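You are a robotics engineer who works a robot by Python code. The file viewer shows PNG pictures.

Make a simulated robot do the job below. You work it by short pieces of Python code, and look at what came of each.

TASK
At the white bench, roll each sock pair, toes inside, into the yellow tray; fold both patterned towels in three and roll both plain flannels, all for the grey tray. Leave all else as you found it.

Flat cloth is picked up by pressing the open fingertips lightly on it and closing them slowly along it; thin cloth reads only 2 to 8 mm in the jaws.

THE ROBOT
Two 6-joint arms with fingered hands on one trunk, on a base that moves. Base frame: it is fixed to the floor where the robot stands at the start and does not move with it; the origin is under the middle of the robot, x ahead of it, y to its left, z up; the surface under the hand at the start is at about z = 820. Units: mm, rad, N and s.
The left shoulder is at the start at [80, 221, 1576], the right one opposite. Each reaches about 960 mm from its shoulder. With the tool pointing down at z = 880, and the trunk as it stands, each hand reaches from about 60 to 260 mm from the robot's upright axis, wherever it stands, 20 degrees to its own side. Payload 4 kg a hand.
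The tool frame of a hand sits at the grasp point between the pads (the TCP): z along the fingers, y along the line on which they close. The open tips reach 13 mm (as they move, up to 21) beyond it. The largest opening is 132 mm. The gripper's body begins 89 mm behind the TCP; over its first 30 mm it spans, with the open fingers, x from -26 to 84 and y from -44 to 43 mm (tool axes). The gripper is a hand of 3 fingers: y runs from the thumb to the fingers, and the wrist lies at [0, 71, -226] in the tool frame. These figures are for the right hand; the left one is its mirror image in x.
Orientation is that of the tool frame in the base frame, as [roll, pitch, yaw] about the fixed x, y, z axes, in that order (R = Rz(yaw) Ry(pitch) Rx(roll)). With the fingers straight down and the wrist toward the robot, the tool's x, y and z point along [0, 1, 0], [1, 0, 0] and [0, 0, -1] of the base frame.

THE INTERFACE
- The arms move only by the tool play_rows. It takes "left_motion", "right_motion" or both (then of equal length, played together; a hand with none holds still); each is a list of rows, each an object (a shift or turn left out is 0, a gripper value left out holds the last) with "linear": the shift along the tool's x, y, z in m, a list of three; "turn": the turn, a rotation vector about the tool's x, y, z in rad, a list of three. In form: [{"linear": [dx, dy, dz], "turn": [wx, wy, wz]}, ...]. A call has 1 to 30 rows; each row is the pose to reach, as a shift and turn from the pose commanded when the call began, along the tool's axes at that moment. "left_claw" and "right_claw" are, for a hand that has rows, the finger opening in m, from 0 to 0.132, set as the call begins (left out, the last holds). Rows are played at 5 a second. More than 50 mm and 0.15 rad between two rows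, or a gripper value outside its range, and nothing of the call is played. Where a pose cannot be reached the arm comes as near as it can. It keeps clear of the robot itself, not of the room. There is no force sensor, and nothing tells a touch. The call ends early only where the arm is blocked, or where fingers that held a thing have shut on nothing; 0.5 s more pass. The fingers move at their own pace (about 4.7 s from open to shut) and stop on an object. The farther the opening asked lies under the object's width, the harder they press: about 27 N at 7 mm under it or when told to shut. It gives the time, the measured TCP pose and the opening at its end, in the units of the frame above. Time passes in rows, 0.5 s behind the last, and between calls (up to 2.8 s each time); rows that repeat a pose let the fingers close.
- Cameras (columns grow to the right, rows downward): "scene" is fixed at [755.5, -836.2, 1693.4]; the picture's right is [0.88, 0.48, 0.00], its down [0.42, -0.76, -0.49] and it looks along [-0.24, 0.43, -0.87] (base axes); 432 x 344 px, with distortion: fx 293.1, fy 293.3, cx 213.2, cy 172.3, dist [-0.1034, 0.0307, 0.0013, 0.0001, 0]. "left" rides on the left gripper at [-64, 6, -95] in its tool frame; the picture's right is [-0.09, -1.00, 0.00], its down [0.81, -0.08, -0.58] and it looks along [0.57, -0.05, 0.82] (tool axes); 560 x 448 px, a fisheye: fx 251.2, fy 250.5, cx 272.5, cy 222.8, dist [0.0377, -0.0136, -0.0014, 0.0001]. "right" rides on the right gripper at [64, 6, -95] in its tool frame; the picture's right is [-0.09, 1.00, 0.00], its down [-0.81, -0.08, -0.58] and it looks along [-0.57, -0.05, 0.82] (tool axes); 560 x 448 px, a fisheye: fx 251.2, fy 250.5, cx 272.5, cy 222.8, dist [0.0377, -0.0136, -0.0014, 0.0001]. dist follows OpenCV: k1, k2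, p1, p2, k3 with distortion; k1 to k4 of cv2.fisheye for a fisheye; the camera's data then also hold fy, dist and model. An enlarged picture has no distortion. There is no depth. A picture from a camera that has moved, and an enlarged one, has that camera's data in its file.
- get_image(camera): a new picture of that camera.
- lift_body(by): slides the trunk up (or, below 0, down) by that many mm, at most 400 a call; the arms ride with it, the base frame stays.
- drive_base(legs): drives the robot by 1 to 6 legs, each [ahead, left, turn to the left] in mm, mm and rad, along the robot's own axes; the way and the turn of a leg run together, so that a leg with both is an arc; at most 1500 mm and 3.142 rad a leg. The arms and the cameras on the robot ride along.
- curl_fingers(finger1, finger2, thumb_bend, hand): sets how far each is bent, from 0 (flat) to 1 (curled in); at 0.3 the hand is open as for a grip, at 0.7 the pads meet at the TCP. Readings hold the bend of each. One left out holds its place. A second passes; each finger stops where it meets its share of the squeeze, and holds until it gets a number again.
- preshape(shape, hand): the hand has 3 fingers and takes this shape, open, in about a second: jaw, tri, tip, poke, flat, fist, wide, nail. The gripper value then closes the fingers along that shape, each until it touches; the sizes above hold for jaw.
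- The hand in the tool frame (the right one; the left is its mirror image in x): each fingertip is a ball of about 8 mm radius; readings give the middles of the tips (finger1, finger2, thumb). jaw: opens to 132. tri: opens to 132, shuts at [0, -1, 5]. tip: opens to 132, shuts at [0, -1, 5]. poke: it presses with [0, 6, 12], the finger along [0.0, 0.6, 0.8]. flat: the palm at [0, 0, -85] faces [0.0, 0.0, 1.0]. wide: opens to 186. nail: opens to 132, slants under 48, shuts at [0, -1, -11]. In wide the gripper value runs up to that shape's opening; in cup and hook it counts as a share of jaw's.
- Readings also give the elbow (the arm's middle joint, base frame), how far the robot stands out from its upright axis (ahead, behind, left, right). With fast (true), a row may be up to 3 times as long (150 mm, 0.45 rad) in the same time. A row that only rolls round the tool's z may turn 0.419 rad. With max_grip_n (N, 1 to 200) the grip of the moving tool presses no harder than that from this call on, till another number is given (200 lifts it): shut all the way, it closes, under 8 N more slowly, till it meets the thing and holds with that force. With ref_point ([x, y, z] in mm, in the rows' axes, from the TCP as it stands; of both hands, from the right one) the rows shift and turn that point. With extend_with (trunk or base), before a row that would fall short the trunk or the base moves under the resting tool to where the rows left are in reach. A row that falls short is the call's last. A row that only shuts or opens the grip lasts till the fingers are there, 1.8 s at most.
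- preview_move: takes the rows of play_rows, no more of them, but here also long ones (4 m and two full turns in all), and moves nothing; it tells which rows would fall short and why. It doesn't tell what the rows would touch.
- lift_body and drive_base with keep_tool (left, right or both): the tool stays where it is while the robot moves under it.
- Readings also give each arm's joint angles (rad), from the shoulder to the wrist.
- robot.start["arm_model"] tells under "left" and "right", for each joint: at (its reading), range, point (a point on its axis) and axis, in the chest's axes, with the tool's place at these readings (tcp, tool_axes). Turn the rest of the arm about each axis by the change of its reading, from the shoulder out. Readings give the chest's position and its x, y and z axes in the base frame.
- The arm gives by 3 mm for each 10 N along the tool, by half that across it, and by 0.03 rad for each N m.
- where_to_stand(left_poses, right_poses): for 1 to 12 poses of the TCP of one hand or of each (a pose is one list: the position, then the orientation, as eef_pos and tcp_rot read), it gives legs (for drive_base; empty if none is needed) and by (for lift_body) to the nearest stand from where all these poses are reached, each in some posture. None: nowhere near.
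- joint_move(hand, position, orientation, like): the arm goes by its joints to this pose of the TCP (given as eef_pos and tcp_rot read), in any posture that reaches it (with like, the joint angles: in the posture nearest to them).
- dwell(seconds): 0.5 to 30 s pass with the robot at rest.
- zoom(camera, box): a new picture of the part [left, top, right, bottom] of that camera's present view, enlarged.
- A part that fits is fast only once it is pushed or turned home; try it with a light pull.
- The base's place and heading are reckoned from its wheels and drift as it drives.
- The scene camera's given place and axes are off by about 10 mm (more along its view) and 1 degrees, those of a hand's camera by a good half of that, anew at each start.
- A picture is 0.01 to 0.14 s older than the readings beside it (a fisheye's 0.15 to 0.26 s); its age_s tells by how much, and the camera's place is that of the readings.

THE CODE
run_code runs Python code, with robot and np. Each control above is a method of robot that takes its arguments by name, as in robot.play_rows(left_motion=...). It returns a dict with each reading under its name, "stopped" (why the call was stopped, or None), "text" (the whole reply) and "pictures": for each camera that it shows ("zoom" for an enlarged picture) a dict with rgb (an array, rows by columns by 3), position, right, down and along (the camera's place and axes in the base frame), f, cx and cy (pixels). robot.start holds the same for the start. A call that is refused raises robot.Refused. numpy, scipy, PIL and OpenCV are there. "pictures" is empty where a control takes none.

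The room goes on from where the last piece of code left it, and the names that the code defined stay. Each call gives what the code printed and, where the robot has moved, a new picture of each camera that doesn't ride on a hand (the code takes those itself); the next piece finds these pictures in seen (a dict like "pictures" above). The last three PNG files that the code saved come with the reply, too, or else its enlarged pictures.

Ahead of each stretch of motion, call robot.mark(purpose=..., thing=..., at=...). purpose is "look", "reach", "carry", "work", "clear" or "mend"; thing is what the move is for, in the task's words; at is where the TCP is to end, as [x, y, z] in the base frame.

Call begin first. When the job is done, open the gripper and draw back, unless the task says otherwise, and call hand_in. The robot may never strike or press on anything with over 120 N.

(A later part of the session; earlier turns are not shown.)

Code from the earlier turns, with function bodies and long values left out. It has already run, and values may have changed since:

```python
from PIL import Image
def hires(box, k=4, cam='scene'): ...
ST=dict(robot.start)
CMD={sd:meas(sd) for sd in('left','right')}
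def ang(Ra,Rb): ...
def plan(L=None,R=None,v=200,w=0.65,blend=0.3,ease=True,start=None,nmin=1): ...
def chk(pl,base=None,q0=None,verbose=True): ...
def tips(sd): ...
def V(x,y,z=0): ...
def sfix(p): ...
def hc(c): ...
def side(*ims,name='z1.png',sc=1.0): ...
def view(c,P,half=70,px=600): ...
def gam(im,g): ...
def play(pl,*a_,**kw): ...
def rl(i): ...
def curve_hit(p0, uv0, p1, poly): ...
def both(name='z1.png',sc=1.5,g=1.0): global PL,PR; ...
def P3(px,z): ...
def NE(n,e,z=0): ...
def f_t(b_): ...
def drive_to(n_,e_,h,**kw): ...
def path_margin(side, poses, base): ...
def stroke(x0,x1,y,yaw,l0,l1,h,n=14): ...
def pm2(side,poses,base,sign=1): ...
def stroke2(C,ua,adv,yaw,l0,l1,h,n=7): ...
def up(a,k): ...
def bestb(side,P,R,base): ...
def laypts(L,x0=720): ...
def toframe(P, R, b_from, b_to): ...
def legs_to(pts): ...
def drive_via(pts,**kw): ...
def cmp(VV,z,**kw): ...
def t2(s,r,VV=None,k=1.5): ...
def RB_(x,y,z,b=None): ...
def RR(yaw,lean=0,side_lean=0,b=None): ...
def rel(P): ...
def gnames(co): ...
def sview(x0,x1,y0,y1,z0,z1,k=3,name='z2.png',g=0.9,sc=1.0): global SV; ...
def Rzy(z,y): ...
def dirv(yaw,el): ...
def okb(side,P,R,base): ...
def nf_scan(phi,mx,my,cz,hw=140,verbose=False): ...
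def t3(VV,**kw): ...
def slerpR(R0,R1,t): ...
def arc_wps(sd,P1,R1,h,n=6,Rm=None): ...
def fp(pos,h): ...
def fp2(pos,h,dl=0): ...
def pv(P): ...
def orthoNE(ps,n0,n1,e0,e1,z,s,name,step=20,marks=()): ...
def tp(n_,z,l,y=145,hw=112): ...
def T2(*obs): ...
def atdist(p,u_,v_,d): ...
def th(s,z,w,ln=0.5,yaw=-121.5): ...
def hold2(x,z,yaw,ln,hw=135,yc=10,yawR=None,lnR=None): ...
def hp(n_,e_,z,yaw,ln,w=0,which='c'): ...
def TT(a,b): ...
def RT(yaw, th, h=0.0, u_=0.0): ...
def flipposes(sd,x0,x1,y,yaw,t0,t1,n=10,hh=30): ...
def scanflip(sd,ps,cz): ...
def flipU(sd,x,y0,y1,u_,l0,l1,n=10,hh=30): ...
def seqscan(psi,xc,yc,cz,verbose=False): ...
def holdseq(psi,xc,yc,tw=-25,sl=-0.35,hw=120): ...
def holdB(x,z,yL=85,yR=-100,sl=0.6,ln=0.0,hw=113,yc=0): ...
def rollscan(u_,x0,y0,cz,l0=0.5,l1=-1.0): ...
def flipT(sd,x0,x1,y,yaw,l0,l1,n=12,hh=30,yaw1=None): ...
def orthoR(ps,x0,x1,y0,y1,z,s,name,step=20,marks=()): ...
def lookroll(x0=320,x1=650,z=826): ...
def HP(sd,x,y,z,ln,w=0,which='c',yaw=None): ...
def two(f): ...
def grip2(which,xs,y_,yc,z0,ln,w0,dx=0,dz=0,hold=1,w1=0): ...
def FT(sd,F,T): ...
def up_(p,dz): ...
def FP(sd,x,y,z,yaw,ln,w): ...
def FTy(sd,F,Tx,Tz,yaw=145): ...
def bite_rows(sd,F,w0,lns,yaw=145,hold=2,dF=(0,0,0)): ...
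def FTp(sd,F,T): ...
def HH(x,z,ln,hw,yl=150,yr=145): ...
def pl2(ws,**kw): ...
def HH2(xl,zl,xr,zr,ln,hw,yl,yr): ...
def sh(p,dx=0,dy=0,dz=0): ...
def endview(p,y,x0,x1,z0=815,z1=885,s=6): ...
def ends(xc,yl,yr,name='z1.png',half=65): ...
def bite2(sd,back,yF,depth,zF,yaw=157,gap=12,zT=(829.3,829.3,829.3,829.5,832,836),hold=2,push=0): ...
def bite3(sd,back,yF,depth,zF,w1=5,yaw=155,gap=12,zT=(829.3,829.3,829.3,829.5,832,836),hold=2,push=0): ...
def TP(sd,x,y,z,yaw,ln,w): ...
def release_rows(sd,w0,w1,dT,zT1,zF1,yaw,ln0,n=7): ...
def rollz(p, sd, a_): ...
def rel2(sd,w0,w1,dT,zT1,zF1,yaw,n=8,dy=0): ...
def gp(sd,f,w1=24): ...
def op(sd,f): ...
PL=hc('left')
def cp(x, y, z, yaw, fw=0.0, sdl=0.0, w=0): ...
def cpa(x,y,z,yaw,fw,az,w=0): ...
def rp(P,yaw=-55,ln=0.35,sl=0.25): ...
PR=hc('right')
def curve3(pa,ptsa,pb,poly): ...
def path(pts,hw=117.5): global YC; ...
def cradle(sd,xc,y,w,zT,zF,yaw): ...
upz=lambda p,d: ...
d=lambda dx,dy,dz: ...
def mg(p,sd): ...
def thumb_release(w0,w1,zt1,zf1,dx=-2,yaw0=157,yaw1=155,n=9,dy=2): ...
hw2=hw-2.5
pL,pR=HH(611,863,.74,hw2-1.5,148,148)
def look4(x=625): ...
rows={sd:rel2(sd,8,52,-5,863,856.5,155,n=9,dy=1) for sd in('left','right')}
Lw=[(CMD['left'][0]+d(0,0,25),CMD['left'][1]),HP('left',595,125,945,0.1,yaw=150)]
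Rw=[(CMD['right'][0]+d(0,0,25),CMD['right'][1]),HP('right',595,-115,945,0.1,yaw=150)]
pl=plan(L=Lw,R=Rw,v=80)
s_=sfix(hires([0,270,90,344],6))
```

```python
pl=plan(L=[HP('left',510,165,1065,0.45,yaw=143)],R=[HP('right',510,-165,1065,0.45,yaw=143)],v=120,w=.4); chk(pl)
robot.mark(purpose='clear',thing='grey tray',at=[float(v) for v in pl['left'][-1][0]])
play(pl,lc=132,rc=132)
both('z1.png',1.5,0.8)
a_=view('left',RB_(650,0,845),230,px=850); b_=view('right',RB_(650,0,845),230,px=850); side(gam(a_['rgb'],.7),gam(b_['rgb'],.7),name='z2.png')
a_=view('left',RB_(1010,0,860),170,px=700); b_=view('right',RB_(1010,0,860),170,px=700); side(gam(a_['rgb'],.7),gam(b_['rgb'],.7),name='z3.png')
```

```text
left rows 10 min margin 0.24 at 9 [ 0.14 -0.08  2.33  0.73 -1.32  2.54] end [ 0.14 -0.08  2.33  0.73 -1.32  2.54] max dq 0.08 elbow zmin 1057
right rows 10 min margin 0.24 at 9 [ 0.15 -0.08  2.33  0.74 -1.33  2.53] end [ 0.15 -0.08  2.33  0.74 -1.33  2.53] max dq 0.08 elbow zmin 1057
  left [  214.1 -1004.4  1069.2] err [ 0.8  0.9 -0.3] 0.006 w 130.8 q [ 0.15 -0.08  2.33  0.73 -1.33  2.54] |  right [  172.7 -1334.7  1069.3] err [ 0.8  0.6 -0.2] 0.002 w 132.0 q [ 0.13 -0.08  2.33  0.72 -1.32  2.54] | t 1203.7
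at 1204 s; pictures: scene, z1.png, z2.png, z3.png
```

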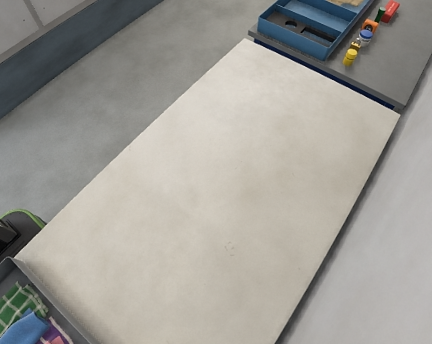

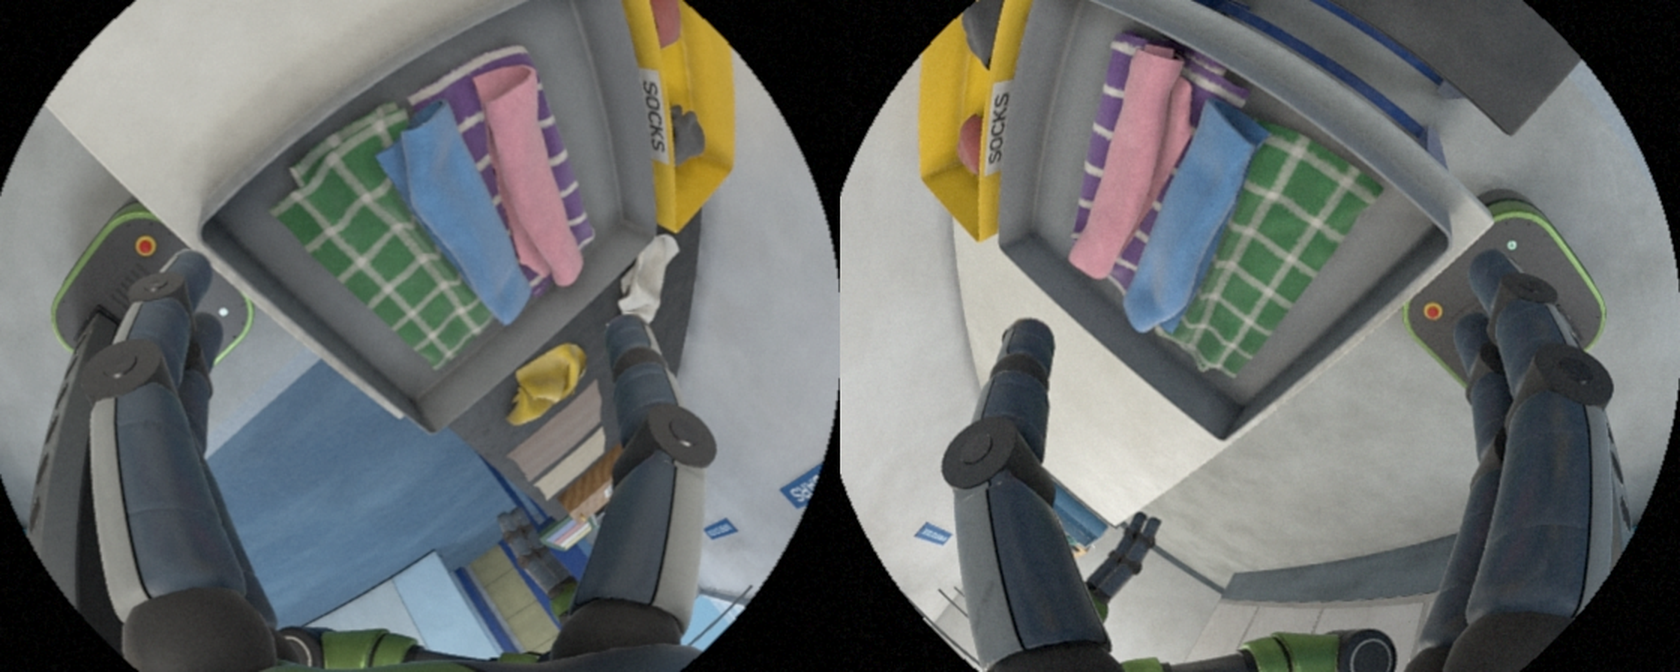

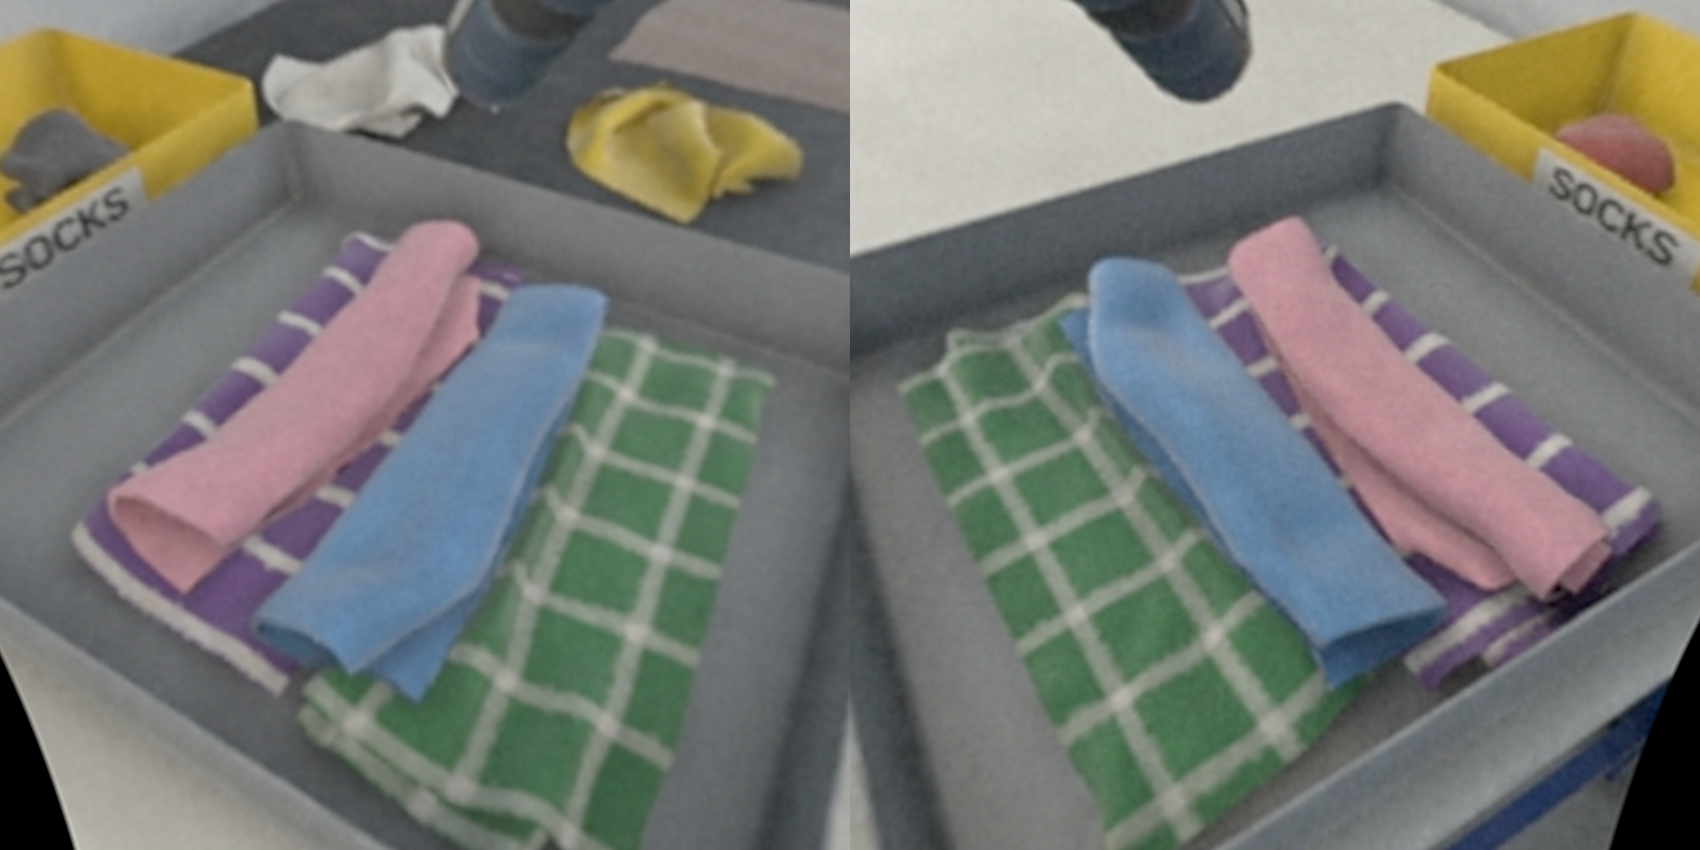

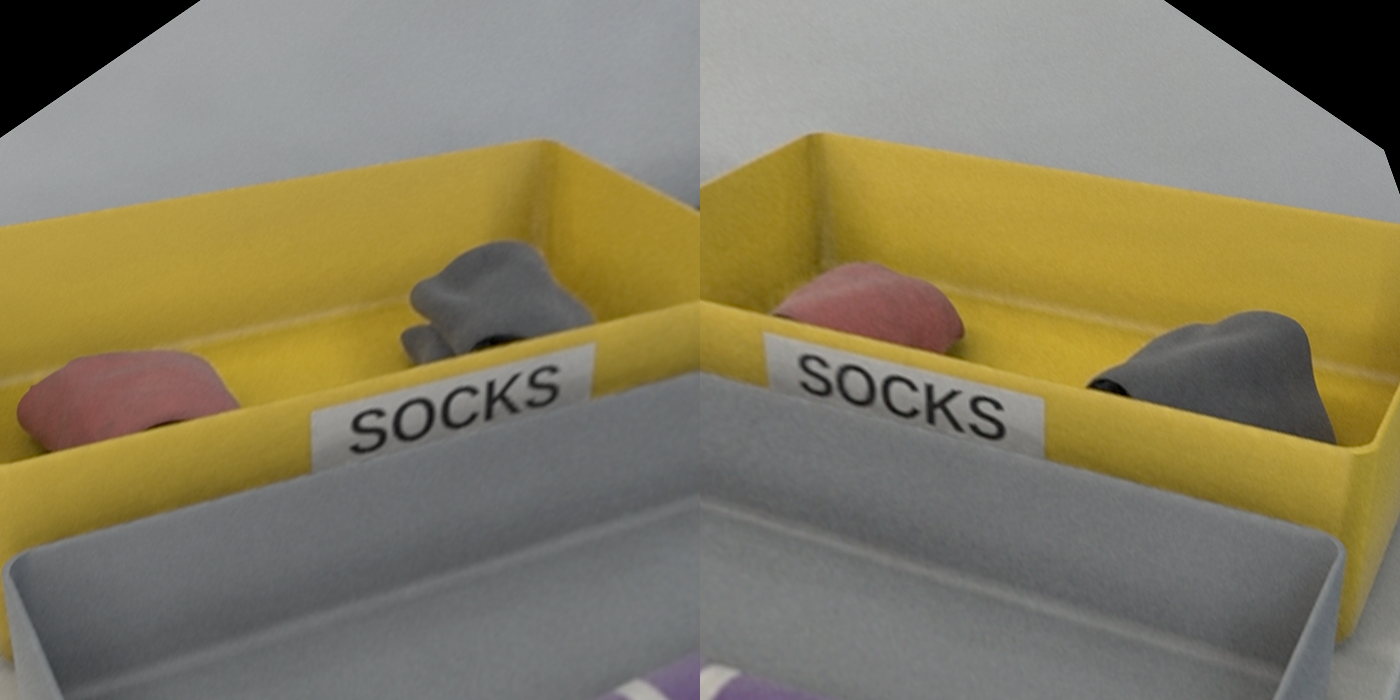

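Request:
hand_in()

```text
Handed in.
```

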